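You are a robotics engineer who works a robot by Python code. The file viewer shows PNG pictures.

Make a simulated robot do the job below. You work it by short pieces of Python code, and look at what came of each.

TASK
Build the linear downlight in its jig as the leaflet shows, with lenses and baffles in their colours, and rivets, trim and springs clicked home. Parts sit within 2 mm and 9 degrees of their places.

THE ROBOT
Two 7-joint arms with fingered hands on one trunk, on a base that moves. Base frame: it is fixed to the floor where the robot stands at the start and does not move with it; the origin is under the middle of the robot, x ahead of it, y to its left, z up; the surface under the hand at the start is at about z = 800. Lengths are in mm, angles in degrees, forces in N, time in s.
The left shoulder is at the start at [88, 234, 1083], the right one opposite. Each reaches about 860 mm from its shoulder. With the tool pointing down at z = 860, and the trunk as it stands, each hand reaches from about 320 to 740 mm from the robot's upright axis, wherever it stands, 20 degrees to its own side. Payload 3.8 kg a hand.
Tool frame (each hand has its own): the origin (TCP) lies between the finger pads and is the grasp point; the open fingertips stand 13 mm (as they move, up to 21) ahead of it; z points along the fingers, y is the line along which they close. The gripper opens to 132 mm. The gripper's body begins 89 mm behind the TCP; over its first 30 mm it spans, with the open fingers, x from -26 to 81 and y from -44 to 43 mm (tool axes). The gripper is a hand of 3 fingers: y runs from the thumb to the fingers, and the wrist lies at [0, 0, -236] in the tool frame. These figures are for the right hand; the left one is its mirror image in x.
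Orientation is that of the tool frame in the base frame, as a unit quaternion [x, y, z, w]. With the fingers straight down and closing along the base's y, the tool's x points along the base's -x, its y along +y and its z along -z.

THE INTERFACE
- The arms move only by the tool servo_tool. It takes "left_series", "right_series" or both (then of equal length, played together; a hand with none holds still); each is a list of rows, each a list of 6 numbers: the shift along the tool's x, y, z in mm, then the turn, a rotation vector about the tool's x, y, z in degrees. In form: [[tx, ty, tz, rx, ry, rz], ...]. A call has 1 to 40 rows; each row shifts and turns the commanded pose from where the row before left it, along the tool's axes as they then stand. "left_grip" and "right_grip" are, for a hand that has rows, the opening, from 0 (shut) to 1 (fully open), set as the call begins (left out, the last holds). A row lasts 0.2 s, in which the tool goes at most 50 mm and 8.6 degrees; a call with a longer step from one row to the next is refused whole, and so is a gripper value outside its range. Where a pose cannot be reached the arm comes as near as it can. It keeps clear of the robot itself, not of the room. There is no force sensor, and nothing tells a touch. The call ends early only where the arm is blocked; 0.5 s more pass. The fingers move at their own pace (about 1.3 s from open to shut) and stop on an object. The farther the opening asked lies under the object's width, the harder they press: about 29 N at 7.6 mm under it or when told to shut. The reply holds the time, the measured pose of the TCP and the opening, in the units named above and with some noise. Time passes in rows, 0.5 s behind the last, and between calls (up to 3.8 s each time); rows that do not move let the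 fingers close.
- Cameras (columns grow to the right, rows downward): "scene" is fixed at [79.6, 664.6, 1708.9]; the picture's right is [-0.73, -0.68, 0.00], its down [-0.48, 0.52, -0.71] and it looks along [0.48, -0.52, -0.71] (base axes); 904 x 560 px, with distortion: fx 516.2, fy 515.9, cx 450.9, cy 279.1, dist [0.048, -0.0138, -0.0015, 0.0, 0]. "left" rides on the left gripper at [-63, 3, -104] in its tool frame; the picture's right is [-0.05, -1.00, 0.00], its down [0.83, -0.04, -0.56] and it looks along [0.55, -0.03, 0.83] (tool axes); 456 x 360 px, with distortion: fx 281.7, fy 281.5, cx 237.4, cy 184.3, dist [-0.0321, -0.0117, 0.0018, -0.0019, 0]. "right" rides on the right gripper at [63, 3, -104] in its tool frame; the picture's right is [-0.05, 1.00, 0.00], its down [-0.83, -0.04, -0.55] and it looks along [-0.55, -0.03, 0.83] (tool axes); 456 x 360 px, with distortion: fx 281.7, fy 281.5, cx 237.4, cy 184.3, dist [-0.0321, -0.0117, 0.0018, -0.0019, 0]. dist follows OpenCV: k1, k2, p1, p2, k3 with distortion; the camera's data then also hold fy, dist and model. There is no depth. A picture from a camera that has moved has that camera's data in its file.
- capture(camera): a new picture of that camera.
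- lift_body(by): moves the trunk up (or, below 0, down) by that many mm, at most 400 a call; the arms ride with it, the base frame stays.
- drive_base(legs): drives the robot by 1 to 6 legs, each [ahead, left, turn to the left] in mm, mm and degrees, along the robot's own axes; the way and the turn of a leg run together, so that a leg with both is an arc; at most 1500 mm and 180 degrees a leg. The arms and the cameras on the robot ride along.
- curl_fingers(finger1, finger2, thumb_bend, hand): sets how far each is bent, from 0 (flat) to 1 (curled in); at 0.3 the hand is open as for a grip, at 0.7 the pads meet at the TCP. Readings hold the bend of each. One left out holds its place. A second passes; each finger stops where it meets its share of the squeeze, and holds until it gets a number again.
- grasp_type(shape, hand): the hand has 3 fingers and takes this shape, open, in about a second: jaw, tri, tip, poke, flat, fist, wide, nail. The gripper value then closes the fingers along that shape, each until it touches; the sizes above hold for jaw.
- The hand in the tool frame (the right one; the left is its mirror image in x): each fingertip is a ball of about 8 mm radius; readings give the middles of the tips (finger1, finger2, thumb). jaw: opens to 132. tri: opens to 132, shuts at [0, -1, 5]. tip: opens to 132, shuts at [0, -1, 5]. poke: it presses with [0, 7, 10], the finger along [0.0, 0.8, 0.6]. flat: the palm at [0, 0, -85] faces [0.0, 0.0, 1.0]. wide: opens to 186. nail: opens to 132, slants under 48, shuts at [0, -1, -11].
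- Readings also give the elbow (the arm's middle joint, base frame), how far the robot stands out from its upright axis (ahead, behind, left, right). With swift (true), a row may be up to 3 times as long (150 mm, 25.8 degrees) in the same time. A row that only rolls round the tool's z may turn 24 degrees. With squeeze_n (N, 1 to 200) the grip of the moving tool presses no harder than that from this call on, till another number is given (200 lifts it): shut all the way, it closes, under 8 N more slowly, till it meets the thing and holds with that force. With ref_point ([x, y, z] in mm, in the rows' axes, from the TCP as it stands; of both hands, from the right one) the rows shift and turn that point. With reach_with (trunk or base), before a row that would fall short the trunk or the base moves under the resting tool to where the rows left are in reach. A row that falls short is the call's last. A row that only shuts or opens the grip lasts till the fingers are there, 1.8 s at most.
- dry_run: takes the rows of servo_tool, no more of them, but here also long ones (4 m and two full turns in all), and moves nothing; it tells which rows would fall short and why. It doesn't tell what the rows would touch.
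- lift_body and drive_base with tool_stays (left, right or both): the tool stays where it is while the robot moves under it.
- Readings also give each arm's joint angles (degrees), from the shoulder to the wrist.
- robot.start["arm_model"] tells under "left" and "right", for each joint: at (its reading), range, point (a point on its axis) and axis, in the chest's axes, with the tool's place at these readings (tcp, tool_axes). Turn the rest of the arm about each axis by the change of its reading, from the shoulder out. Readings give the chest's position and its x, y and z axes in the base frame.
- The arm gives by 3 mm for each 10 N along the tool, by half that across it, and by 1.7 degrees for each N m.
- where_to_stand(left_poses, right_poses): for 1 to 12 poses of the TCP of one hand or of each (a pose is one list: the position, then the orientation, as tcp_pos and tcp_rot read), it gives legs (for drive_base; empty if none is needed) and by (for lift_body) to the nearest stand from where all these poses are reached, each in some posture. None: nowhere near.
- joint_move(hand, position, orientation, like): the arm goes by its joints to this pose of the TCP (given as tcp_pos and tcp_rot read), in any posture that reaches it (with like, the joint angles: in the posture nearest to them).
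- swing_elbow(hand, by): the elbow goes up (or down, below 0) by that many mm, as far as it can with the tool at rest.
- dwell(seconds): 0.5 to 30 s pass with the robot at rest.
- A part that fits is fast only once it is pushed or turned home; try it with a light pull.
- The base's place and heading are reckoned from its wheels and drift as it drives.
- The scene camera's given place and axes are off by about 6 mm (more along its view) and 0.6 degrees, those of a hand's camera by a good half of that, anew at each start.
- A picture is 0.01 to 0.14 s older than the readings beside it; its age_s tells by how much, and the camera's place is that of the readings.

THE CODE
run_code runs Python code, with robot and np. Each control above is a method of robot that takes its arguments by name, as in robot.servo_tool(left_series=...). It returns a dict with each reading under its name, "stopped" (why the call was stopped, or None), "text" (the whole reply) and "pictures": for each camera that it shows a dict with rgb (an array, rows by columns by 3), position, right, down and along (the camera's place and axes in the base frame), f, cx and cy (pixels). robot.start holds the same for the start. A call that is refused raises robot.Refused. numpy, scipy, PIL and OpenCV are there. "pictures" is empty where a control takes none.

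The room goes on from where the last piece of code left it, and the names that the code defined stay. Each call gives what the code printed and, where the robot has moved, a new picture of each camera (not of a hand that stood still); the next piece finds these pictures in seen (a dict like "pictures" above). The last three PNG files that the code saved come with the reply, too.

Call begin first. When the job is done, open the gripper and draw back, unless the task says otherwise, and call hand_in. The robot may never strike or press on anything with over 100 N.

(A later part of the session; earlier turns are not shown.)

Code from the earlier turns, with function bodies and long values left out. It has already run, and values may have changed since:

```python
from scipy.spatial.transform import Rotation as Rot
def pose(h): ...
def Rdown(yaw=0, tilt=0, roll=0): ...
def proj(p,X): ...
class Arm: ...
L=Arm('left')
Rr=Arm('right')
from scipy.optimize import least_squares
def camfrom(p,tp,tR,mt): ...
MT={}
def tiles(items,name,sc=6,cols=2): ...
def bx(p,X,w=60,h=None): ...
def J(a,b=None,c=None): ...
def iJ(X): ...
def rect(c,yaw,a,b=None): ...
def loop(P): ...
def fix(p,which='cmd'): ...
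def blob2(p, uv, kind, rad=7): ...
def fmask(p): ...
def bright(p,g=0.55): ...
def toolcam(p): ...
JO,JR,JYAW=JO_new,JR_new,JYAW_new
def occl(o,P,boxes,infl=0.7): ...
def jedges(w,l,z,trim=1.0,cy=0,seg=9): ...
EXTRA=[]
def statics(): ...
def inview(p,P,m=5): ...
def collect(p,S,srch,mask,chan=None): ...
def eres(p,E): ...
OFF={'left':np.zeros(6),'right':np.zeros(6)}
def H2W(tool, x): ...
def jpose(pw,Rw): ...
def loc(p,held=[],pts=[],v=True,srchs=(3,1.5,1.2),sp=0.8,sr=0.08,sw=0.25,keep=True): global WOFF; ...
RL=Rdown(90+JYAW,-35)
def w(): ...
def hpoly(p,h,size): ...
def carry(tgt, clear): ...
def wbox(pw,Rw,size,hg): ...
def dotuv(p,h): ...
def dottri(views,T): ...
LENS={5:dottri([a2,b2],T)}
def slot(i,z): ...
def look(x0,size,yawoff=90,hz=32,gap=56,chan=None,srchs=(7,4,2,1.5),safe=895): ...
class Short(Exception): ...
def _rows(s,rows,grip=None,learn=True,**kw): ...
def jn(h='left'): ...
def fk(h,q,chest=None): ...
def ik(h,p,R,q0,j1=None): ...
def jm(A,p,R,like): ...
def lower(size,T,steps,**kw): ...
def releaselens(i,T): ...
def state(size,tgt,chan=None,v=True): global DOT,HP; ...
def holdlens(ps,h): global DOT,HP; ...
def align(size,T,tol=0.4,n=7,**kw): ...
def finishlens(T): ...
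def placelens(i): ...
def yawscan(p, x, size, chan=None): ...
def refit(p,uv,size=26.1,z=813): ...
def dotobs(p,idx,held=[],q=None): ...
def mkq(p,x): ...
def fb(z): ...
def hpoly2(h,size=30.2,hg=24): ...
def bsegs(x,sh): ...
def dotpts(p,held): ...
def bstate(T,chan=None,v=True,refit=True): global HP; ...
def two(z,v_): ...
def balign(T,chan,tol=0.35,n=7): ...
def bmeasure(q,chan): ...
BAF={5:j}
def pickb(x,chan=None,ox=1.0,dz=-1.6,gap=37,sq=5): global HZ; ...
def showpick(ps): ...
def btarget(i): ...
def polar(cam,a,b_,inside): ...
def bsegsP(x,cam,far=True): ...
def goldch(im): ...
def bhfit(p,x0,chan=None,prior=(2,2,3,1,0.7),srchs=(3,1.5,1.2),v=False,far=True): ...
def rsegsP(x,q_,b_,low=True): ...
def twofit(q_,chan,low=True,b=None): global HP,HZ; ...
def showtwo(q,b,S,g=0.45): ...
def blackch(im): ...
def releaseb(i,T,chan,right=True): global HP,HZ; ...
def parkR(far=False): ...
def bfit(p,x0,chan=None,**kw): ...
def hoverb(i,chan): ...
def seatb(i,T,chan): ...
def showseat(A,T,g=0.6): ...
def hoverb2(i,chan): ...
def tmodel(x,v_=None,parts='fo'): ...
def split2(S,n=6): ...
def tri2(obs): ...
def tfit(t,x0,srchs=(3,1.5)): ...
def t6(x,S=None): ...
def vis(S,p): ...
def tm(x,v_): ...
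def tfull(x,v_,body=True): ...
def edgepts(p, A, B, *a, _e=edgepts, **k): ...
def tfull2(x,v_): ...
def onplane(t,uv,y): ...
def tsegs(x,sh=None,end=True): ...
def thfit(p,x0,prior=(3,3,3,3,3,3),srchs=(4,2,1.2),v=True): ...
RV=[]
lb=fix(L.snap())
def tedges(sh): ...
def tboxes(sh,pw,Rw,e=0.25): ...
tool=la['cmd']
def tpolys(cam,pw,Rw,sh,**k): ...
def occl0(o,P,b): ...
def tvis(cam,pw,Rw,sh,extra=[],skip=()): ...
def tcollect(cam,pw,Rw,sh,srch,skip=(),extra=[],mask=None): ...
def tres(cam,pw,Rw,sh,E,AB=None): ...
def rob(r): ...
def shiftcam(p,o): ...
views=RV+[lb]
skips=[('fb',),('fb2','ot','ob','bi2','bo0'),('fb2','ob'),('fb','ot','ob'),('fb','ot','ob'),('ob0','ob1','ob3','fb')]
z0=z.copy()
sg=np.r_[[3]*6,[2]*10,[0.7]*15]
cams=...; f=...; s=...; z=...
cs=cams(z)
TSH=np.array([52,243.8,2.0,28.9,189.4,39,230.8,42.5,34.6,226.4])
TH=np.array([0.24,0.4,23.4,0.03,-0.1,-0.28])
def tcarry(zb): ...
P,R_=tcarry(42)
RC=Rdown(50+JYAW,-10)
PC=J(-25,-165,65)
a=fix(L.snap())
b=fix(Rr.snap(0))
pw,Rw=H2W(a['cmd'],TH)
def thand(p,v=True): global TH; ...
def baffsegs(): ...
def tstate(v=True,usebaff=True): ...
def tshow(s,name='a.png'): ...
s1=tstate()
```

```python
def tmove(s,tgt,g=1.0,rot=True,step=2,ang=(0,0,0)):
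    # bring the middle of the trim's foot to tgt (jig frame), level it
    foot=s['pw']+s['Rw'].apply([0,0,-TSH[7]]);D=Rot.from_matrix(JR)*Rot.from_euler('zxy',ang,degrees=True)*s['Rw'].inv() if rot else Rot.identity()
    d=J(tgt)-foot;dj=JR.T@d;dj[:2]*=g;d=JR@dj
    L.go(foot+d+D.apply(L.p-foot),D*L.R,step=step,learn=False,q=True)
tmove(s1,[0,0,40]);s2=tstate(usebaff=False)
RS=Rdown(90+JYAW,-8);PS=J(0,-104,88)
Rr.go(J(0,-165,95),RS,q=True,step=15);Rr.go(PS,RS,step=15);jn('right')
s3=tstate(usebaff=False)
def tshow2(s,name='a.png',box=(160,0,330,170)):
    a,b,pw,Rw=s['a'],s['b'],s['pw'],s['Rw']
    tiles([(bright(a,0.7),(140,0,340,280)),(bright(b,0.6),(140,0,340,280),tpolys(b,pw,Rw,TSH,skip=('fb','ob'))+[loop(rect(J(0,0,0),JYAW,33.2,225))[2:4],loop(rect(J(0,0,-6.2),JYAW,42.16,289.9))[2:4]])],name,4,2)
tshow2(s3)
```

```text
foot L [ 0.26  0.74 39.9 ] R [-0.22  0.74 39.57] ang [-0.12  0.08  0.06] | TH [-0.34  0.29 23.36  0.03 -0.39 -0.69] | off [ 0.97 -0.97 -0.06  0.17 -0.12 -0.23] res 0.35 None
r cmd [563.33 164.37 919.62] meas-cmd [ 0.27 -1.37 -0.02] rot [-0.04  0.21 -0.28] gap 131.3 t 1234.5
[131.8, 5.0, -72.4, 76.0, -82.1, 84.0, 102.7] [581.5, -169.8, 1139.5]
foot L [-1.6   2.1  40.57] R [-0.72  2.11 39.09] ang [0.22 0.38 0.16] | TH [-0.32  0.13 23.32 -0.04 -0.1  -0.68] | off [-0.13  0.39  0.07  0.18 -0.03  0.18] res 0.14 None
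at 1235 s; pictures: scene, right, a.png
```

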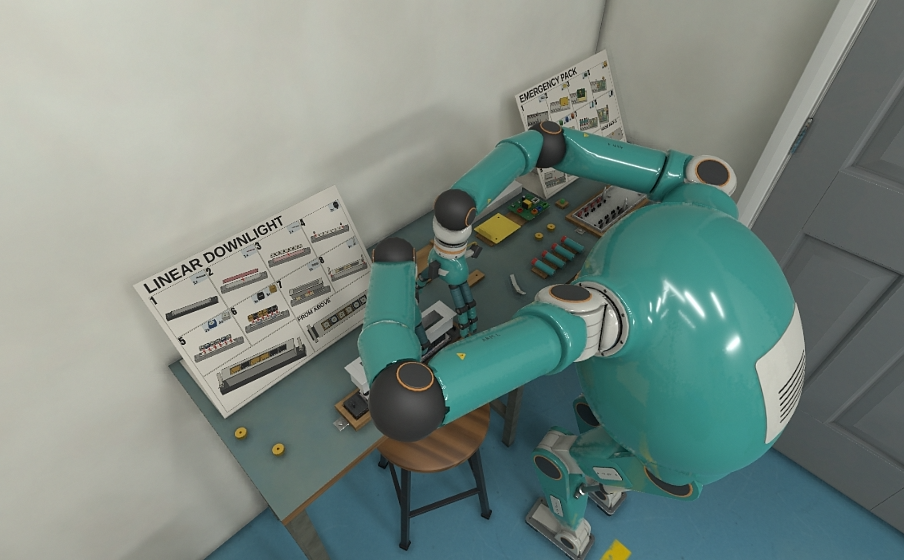

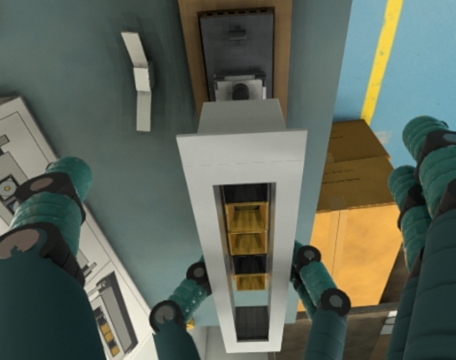

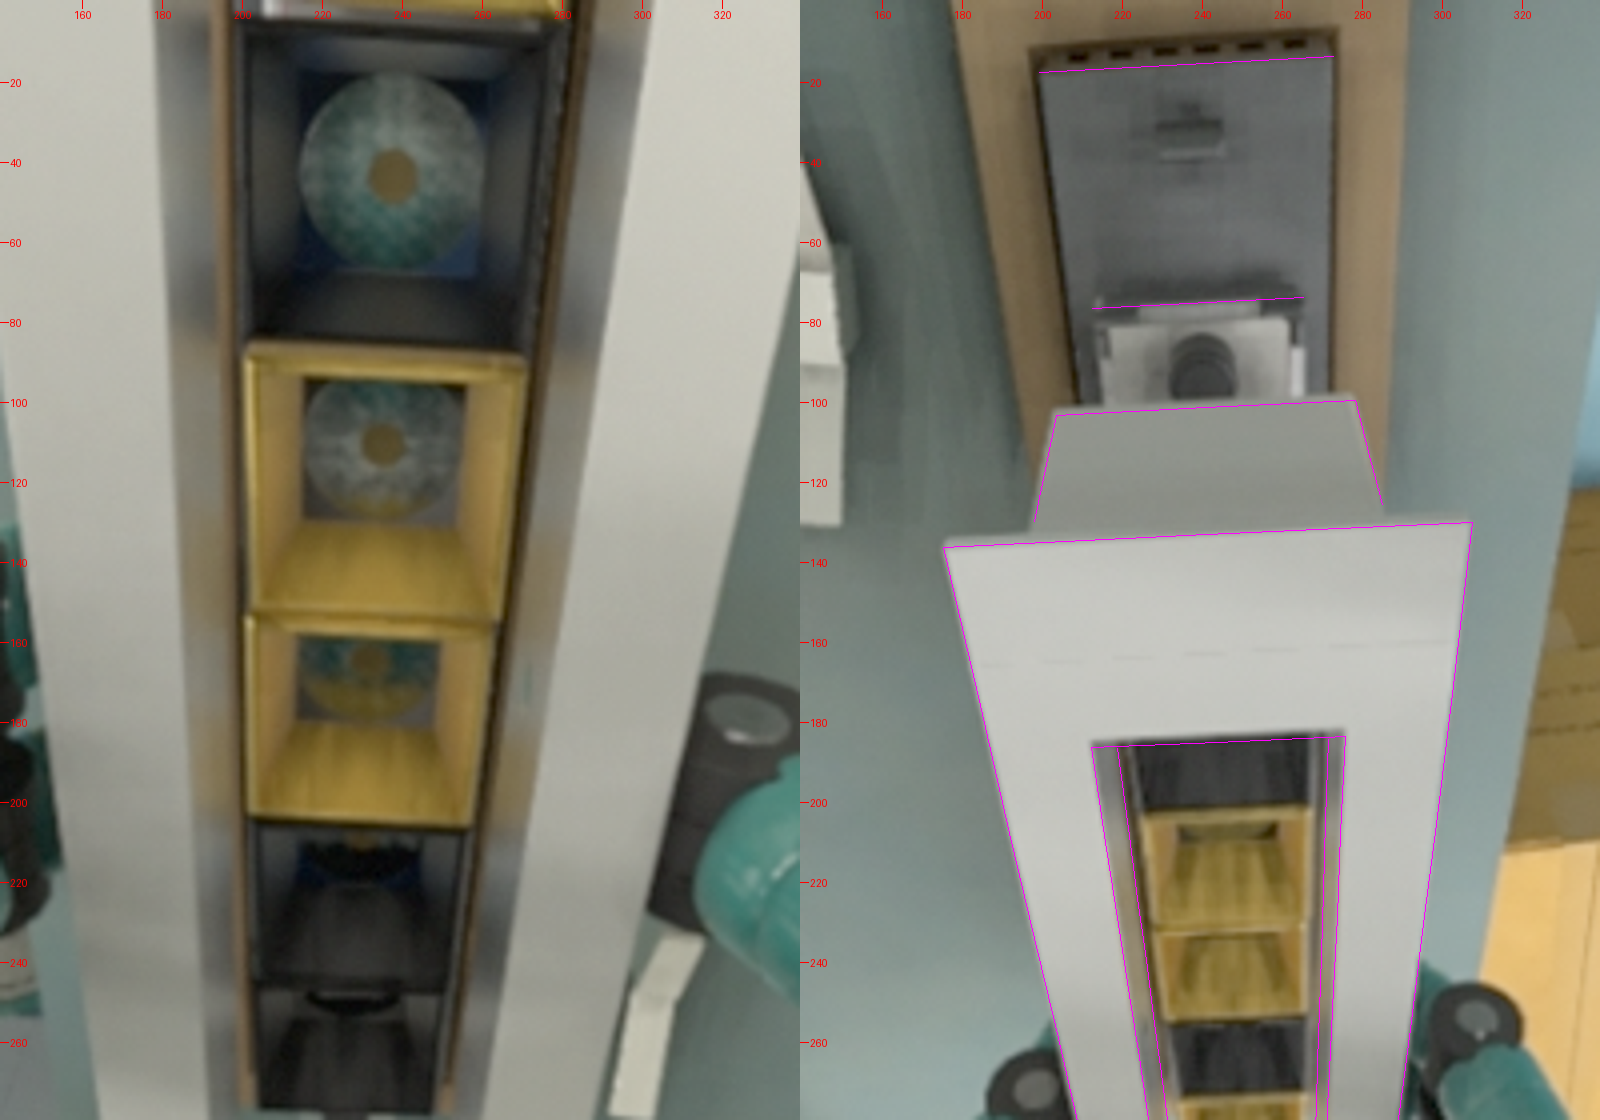

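```python
def tsolve(a,pb,v=True,skip=('fb','ob','bi0','ft0','ot0'),freey=True,b=None):
    thand(a);x=np.zeros(7)
    def tool(x):return (a['cmd'][0]+x[:3],Rot.from_rotvec(np.radians(x[3:6]))*a['cmd'][1])
    PW=lambda x:H2W(tool(x),TH+[0,x[6],0,0,0,0])
    pw,Rw=PW(x)
    if b is None:b=loc(pb,held=tboxes(TSH,pw,Rw,-0.5),sr=0.12,v=False);OFF['right']=b['off']*[1,1,1,0,0,1]
    A_,B_,tg=tedges(TSH);AB=(A_,B_);mb=fmask(pb);ma=fmask(a);wt=np.array([1.8 if t_[-1] in '02' and t_[0]!='v' else 0.5 for t_ in tg])
    for sr in (4,2.5,1.5):
        pw,Rw=PW(x);E=tcollect(b,pw,Rw,TSH,sr,skip=skip,extra=statics(),mask=mb)
        ca=camfrom(a,*tool(x),MT['left']);bb=tboxes(TSH,pw,Rw,0.1)
        dots=[]
        for i in range(6):
            X=J(LENS[i]);ob=bb+[(J(BAF[i][0],BAF[i][1]+14.4,25),JR,np.array([15,0.9,9]))]
            if inview(ca,X,12)[0] and not occl(ca['position'],X+np.array([[0,3.3,0],[0,0,0]]),ob).any():
                u=blob2(a,proj(ca,X),'yellow',9) if i in (1,4,5) else None
                if u is not None and np.linalg.norm(u-proj(ca,X))<5:dots.append((X,u))
        S=[s_ for s_ in baffsegs() if inview(ca,np.array(s_),3).all() and not occl(ca['position'],np.array(s_),bb,0.6).any() and abs((s_[0]-s_[1])[0])<10]
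        P=rect(J(BAF[3][0],BAF[3][1],33.95),JYAW+BAF[3][3],30.4);S2=[(P[2],P[3],polar(ca,P[2],P[3],J(BAF[3][0],BAF[3][1],34)))]
        EB=collect(ca,S,min(sr,2),ma) if S else None;EC=collect(ca,S2,sr+1,ma,chan=goldch)
        def f(x):
            pw,Rw=PW(x);f.r=tres(b,pw,Rw,TSH,E,AB);r=[rob(f.r)*wt[E[0]],x/[1,1,1,.15,.15,.15,1.5]];c=camfrom(a,*tool(x),MT['left'])
            f.b=eres(c,EB) if EB is not None else np.zeros(1);f.c=eres(c,EC) if EC is not None else np.zeros(1);f.d=[proj(c,X)-u for X,u in dots]
            return np.concatenate(r+[rob(f.b)*0.25,rob(f.c)*0.3]+[d_/0.8 for d_ in f.d])
        x=least_squares(f,x).x;f(x)
    pw,Rw=PW(x);ends=np.array([iJ(pw+Rw.apply([0,s_*113,-TSH[7]]))-[0,s_*113,0] for s_ in (1,-1)]);j=jpose(pw,Rw)
    if v:
        print('foot L',ends[0],'R',ends[1],'ang',j[3:],'| TH',TH,'| off',x)
        tgs=np.array(tg)[E[0]];print('    res',{t_:round(float(np.median(f.r[tgs==t_])),2) for t_ in sorted(set(tgs))},'baff',round(float(np.median(abs(f.b))),2),round(float(np.median(f.c)),2),np.round(f.d,2).tolist())
    return dict(a=camfrom(a,*tool(x),MT['left']),b=b,pw=pw,Rw=Rw,ends=ends,ang=j[3:],c=ends.mean(0))
s3=tsolve(s3['a'],s3['b']);tshow2(s3)
s2=tsolve(s2['a'],s2['b'])
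```

```text
foot L [-1.32  0.28 41.02] R [-0.56  0.28 41.48] ang [ 0.19 -0.12 -0.11] | TH [-0.32  0.09 23.32 -0.04 -0.09 -0.67] | off [-0.    0.57  1.49 -0.33 -0.28  0.15 -1.81]
    res {np.str_('bi1'): 0.09, np.str_('bi3'): 0.4, np.str_('bo0'): -0.08, np.str_('bo2'): -0.25, np.str_('ft1'): 0.74, np.str_('ft2'): 0.04, np.str_('ft3'): 1.31, np.str_('ot1'): 0.09, np.str_('ot3'): 0.87, np.str_('v2'): -0.43, np.str_('v3'): 0.45} baff 0.85 -2.8 [[2.59, -0.15]]
foot L [ 0.05  0.8  37.92] R [ 0.07  0.81 39.54] ang [ 0.01 -0.41  0.04] | TH [-0.34  0.26 23.36  0.03 -0.38 -0.68] | off [ 1.07  0.44 -1.07 -0.33 -0.13 -0.1  -1.16]
    res {np.str_('bo1'): 0.17, np.str_('bo2'): -0.19, np.str_('ft1'): -0.5, np.str_('ft2'): 0.1, np.str_('ft3'): -0.4, np.str_('ot1'): 0.75, np.str_('ot2'): -0.18, np.str_('ot3'): -0.11, np.str_('v2'): 0.31, np.str_('v3'): -0.05} baff 0.66 -0.3 [[0.04, 0.01]]
at 1235 s; pictures: a.png
```

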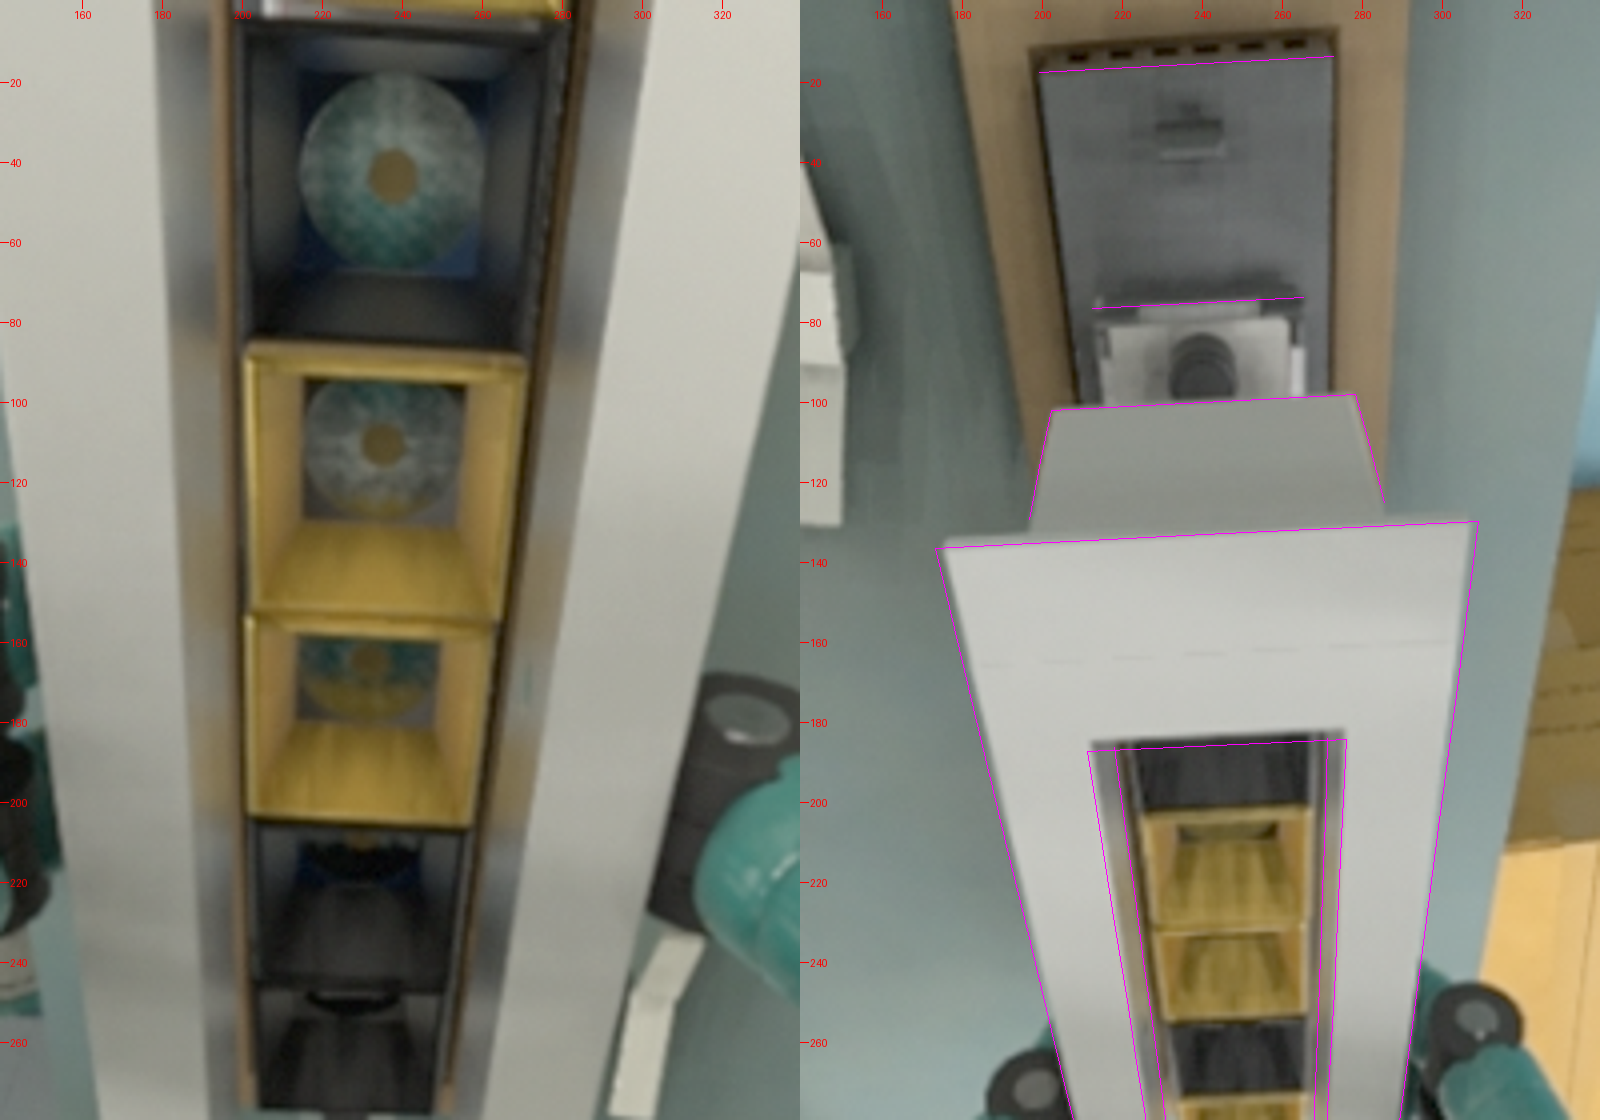

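```python
JS=jedges(42.16,289.9,-6.21)+jedges(33.18,225,0,8)+EXTRA
def bsides(cam,bb,idx=range(6)):
    S=[]
    for i in idx:
        j=BAF[i];P=rect(J(j[0],j[1],33.95),JYAW+j[3],30.4);I=J(j[0],j[1],33.95)
        for a_,b_ in ((P[1],P[2]),(P[3],P[0])):
            if inview(cam,np.array([a_,b_]),3).all() and not occl(cam['position'],np.array([a_,b_]),bb,0.5).any():S.append((a_,b_,polar(cam,a_,b_,I)))
    return S
def tsolve(a,pb,v=True,skip=('fb','ob','bi0','ft0','ot0','ft2','ot2','bo0')):
    thand(a);x=np.zeros(13);x[7:10]=OFF['right'][:3];x0=np.zeros(13);x0[7:10]=[1,-0.4,0]
    def tool(x):return (a['cmd'][0]+x[:3],Rot.from_rotvec(np.radians(x[3:6]))*a['cmd'][1])
    PW=lambda x:H2W(tool(x),TH+[0,x[6],0,0,0,0]);CA=lambda x:camfrom(a,*tool(x),MT['left']);CB=lambda x:mkq(pb,x[7:13])
    A_,B_,tg=tedges(TSH);AB=(A_,B_);mb=fmask(pb);ma=fmask(a);wt=np.array([1.5 if t_=='bo2' else 0.8 if t_[0]=='v' else 0.4 for t_ in tg])
    for sr in (4,2.5,1.5,1.5):
        pw,Rw=PW(x);b=CB(x);ca=CA(x);bb=tboxes(TSH,pw,Rw,0.1);E=tcollect(b,pw,Rw,TSH,sr,skip=skip,extra=statics(),mask=mb)
        A=np.array([s_[0] for s_ in JS]);Bq=np.array([s_[1] for s_ in JS]);ob=statics()+tboxes(TSH,pw,Rw,-0.5);o=b['position']
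        ok=inview(b,(A+Bq)/2)&~occl(o,A,ob)&~occl(o,Bq,ob)&~occl(o,(A+Bq)/2,ob);EJ=collect(b,[s_ for s_,k in zip(JS,ok) if k],min(sr,2.5),mb)
        dots=[]
        for i in (1,2,3):
            X=J(LENS[i]);ob=bb+[(J(BAF[i][0],BAF[i][1]+14.4,25),JR,np.array([15,0.9,9]))]
            if inview(ca,X,12)[0] and not occl(ca['position'],X+np.array([[0,3.3,0],[0,0,0]]),ob).any():
                u=blob2(a,proj(ca,X),'yellow',9)
                if np.linalg.norm(u-proj(ca,X))<6 and i==1:dots.append((X,u))
        Sa=bsides(ca,bb,(0,2,3));Sb=bsides(b,bb,(0,2,3))
        EA=collect(ca,Sa,min(sr,3),ma,chan=goldch) if Sa else None;EB=collect(b,Sb,min(sr,3),mb,chan=goldch) if Sb else None
        P=rect(J(BAF[3][0],BAF[3][1],33.95),JYAW+BAF[3][3],30.4);EC=collect(ca,[(P[2],P[3],polar(ca,P[2],P[3],J(BAF[3][0],BAF[3][1],34)))],sr+2,ma,chan=goldch)
        er=lambda c,E_:eres(c,E_) if E_ is not None else np.zeros(1)
        def f(x):
            pw,Rw=PW(x);b=CB(x);c=CA(x);f.r=tres(b,pw,Rw,TSH,E,AB);f.j=er(b,EJ);f.a=er(c,EA);f.b=er(b,EB);f.c=er(c,EC);f.d=[proj(c,X)-u for X,u in dots]
            return np.concatenate([rob(f.r)*wt[E[0]],(x-x0)/[1,1,0.7,.15,.15,.15,1.5,1,1,1,.2,.2,.3],rob(f.j),rob(f.a)*0.35,rob(f.b)*0.35,rob(f.c)*0.3]+[d_/0.7 for d_ in f.d])
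        x=least_squares(f,x).x;f(x)
    OFF['right'][:3]=x[7:10]
    pw,Rw=PW(x);ends=np.array([iJ(pw+Rw.apply([0,s_*113,-TSH[7]]))-[0,s_*113,0] for s_ in (1,-1)]);j=jpose(pw,Rw)
    if v:
        print('foot L',ends[0],'R',ends[1],'ang',j[3:],'\n    TH',TH,'| off',x)
        tgs=np.array(tg)[E[0]];md=lambda r:round(float(np.median(r)),2)
        print('    res',{str(t_):md(f.r[tgs==t_]) for t_ in sorted(set(tgs))},'jig',len(f.j),md(abs(f.j)),'baff',len(f.a),md(abs(f.a)),len(f.b),md(abs(f.b)),md(f.c),np.round(f.d,2).tolist())
    return dict(a=CA(x),b=CB(x),pw=pw,Rw=Rw,ends=ends,ang=j[3:],c=ends.mean(0))
def tstate(**k):
    a=fix(L.snap());return tsolve(a,fix(Rr.snap(0)),**k)
s2=tsolve(s2['a'],s2['b'])
s3=tsolve(s3['a'],s3['b']);tshow2(s3)
```

```text
foot L [ 0.18  0.8  39.8 ] R [-0.02  0.8  39.65] ang [-0.05  0.04  0.09] 
    TH [-0.34  0.29 23.36  0.03 -0.38 -0.68] | off [ 1.1   0.26 -0.06  0.12 -0.1  -0.16 -1.15  1.45 -0.52 -0.93 -0.2   0.16 -0.19]
    res {'bo1': 0.13, 'bo2': -0.08, 'ft1': -0.28, 'ft3': -0.23, 'ot1': 0.46, 'ot3': -0.09, 'v2': 0.15, 'v3': -0.18} jig 192 0.2 baff 104 0.42 1 0.0 -1.09 [[-0.07, -0.03]]
foot L [ 0.23  1.19 40.41] R [-0.19  1.19 39.52] ang [-0.1   0.23  0.09] 
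    TH [-0.32  0.13 23.32 -0.04 -0.1  -0.68] | off [ 1.02  0.27  0.21  0.02 -0.09 -0.15 -0.8   0.47 -0.31 -0.32 -0.13  0.3  -0.23]
    res {'bi1': 0.01, 'bi3': -0.03, 'bo2': -0.01, 'ft1': -0.08, 'ft3': -0.0, 'ot1': -0.15, 'ot3': 0.06, 'v2': 0.06, 'v3': -0.17} jig 93 0.09 baff 96 0.29 62 0.26 -1.42 [[0.18, -0.01]]
at 1235 s; pictures: a.png
```

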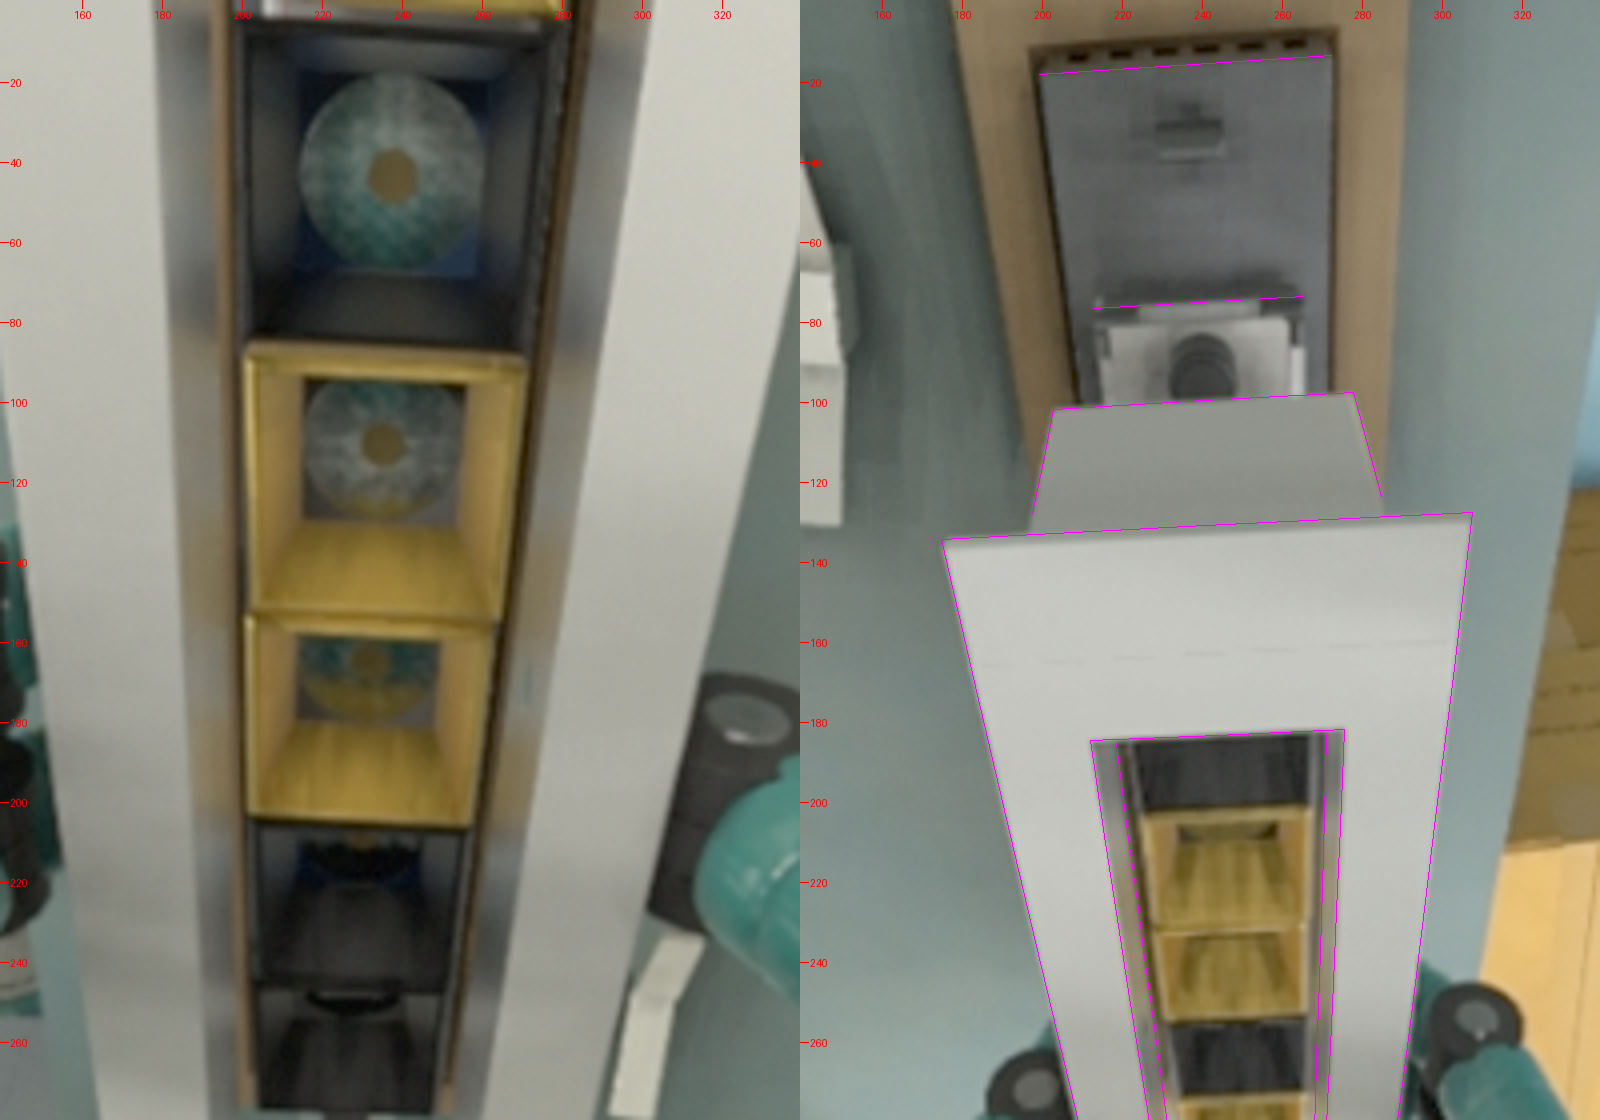

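```python
import inspect
s=tstate()
print(s['ends'],s['ang'])
tshow2(s)
```

```text
foot L [ 0.18  1.25 40.46] R [-0.21  1.25 39.55] ang [-0.1   0.23  0.09] 
    TH [-0.32  0.08 23.32 -0.04 -0.09 -0.68] | off [ 0.99  0.32  0.25  0.02 -0.09 -0.14 -0.74  0.46 -0.35 -0.32 -0.13  0.31 -0.23]
    res {'bi1': -0.0, 'bi3': -0.04, 'bo2': 0.01, 'ft1': -0.09, 'ft3': -0.01, 'ot1': -0.16, 'ot3': 0.06, 'v2': 0.08, 'v3': -0.16} jig 92 0.09 baff 95 0.33 62 0.27 -1.47 [[0.2, -0.01]]
[[ 0.18  1.25 40.46]
 [-0.21  1.25 39.55]] [-0.1   0.23  0.09]
at 1235 s; pictures: scene, a.png
```

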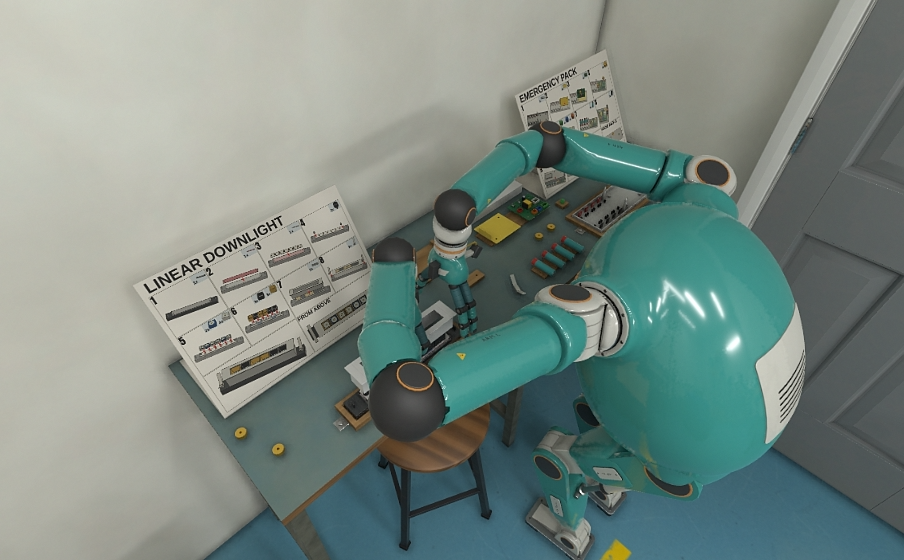

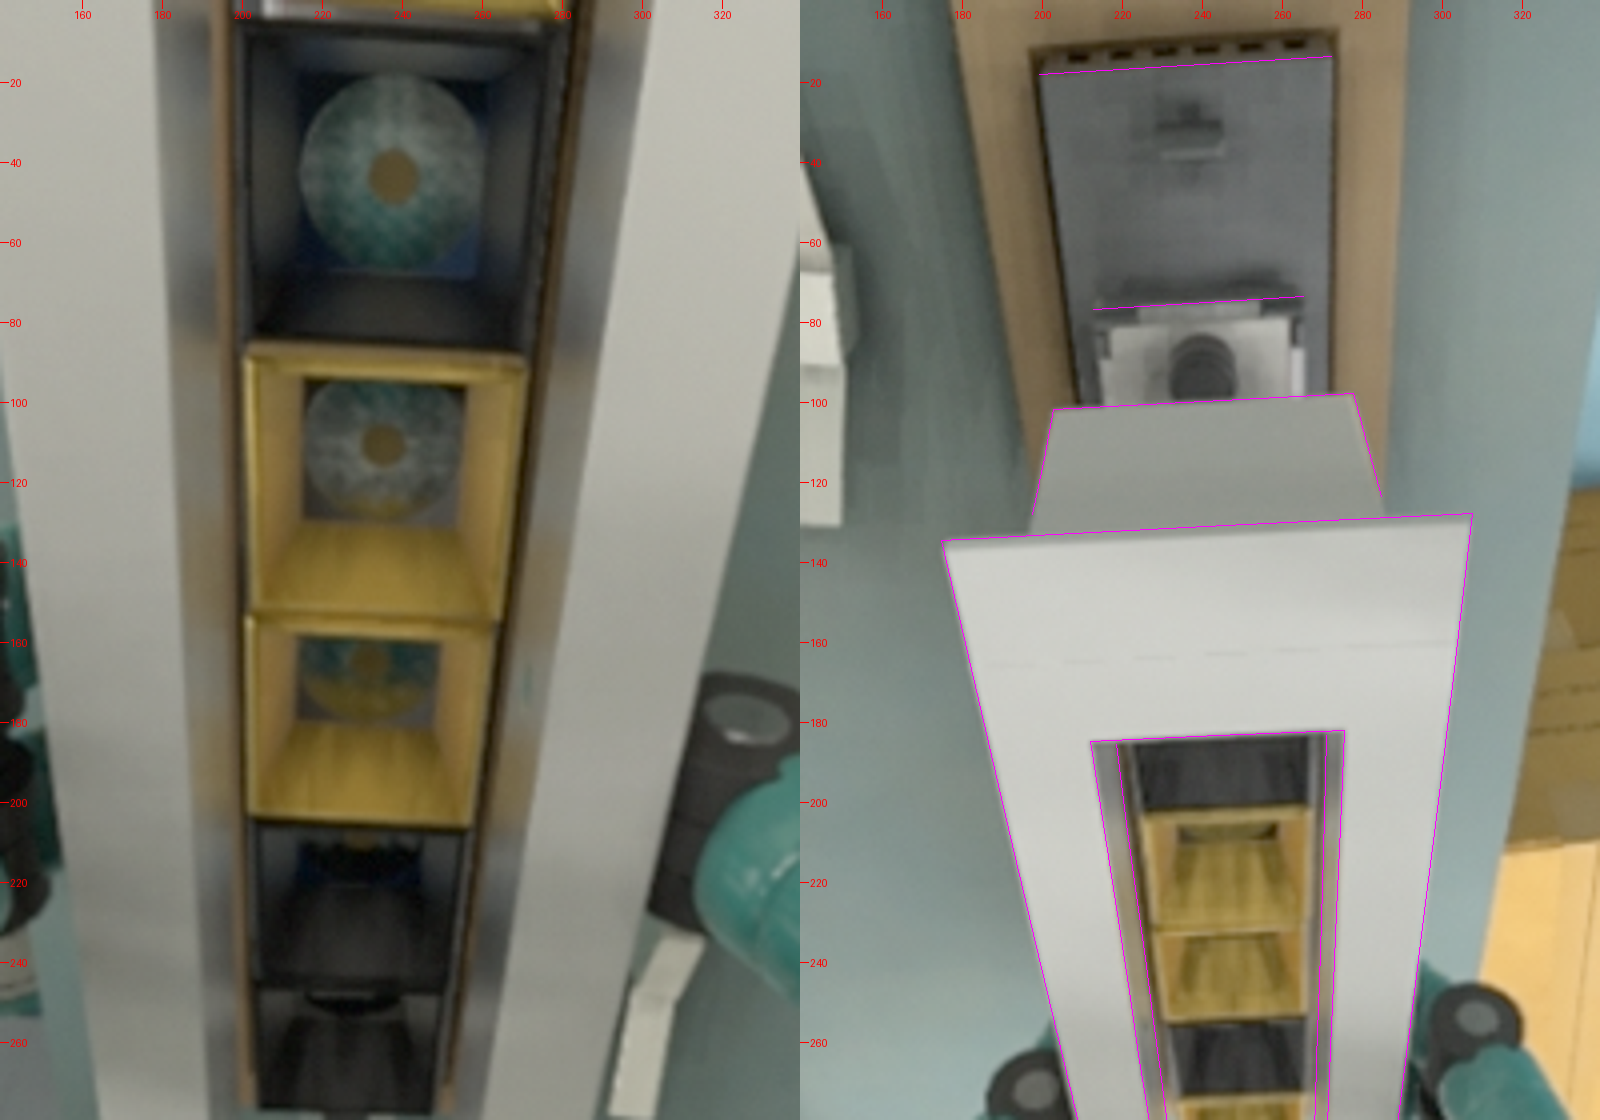

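```python
tmove(s,[0,0.2,36],g=0.8)
s=tstate()
if abs(s['ends'][:,0]).max()<1.0:
    tmove(s,[0,0.1,27],g=0.6)
    s=tstate()
print(pose('left')[0]-L.p)
tshow2(s)
```

```text
foot L [ 0.11  0.23 36.07] R [-0.03  0.23 36.31] ang [-0.04 -0.06  0.19] 
    TH [-0.3   0.15 23.32 -0.03 -0.11 -0.54] | off [ 1.11  0.01  0.44 -0.01 -0.04 -0.18 -0.66  0.39 -0.24 -0.59 -0.1   0.25 -0.17]
    res {'bi1': -0.34, 'bi3': -0.11, 'bo2': 0.01, 'ft1': -0.07, 'ft3': -0.07, 'ot1': -0.04, 'ot3': 0.0, 'v2': 0.27, 'v3': -0.04} jig 76 0.09 baff 111 0.32 62 0.32 -0.97 [[-0.13, 0.09]]
foot L [ 0.21 -0.12 26.98] R [-0.06 -0.12 27.06] ang [-0.07 -0.02 -0.29] 
    TH [-0.33  0.19 23.32 -0.03 -0.12 -0.9 ] | off [ 0.94 -0.25  0.46 -0.03  0.03 -0.25 -0.7   0.29 -0.37 -0.29 -0.07  0.19 -0.19]
    res {'bi1': 0.89, 'bi3': 0.81, 'bo2': 0.01, 'ft1': -0.18, 'ft3': -0.13, 'ot1': 0.07, 'ot3': -0.03, 'v2': 0.67, 'v3': 0.3} jig 81 0.09 baff 116 0.33 62 0.34 -1.21 [[-0.32, 0.11]]
[ 0.12 -0.09 -0.88]
at 1239 s; pictures: scene, left, a.png
```

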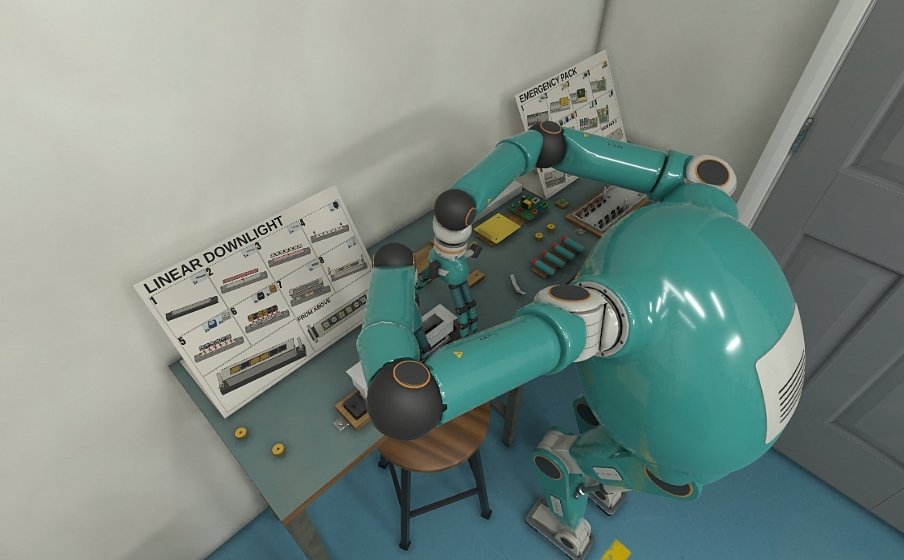

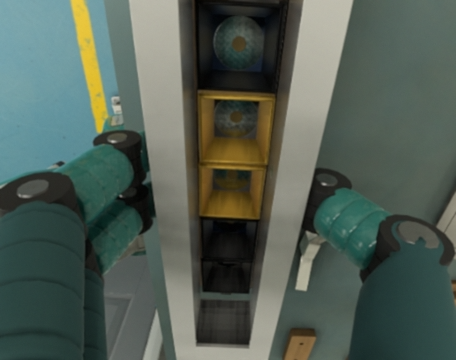

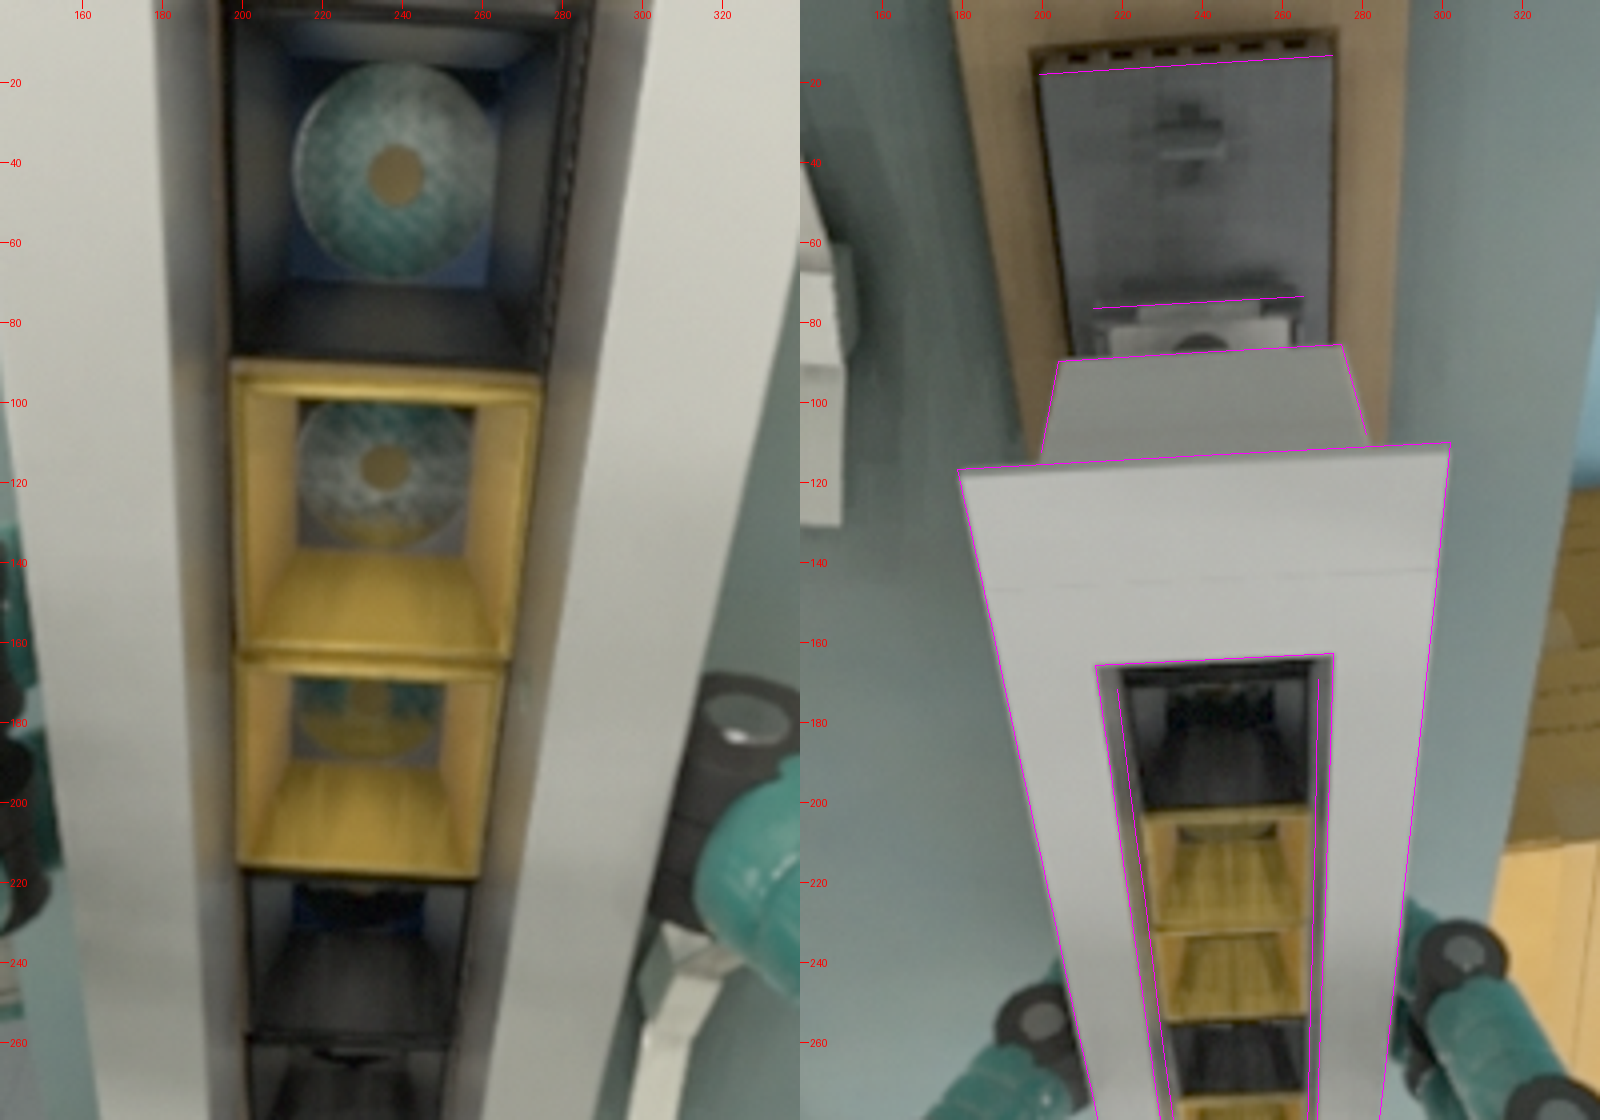

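```python
SK=('fb','ob','bi0','bi1','bi3','ft0','ot0','ft2','ot2','bo0')
tmove(s,[0,0.0,15],g=0.6,rot=False)
s=tstate(skip=SK)
tmove(s,[0,0.0,6.5],g=0.6,rot=False)
s=tstate(skip=SK)
print(pose('left')[0]-L.p)
tshow2(s)
```

```text
foot L [-0.29  0.33 14.56] R [-0.44  0.33 14.39] ang [-0.04  0.04 -0.09] 
    TH [-0.3   0.08 23.27 -0.02 -0.1  -0.71] | off [ 0.63 -0.9  -0.01  0.02  0.04 -0.23  0.43  0.53  0.6  -1.62  0.05  0.17 -0.16]
    res {'bo2': 0.08, 'ft1': -0.09, 'ft3': -0.02, 'ot1': 0.17, 'ot3': 0.11, 'v2': 0.39, 'v3': 0.18} jig 71 0.23 baff 124 0.36 62 0.25 -0.03 [[-0.42, 0.24]]
foot L [-0.19  0.74  6.44] R [-0.43  0.74  6.41] ang [-0.06  0.01 -0.02] 
    TH [-0.29  0.03 23.23 -0.02 -0.09 -0.63] | off [ 0.53 -0.32 -0.05 -0.02  0.02 -0.25  0.52  0.42  0.6  -0.84 -0.    0.19 -0.2 ]
    res {'bo2': -0.02, 'ft1': -0.3, 'ft3': -0.16, 'ot1': 0.27, 'ot3': 0.36, 'v2': 0.46, 'v3': 0.05} jig 62 0.14 baff 91 0.34 38 0.49 -0.35 [[-0.21, 0.31]]
[-0.05 -0.86 -0.28]
at 1242 s; pictures: scene, left, a.png
```

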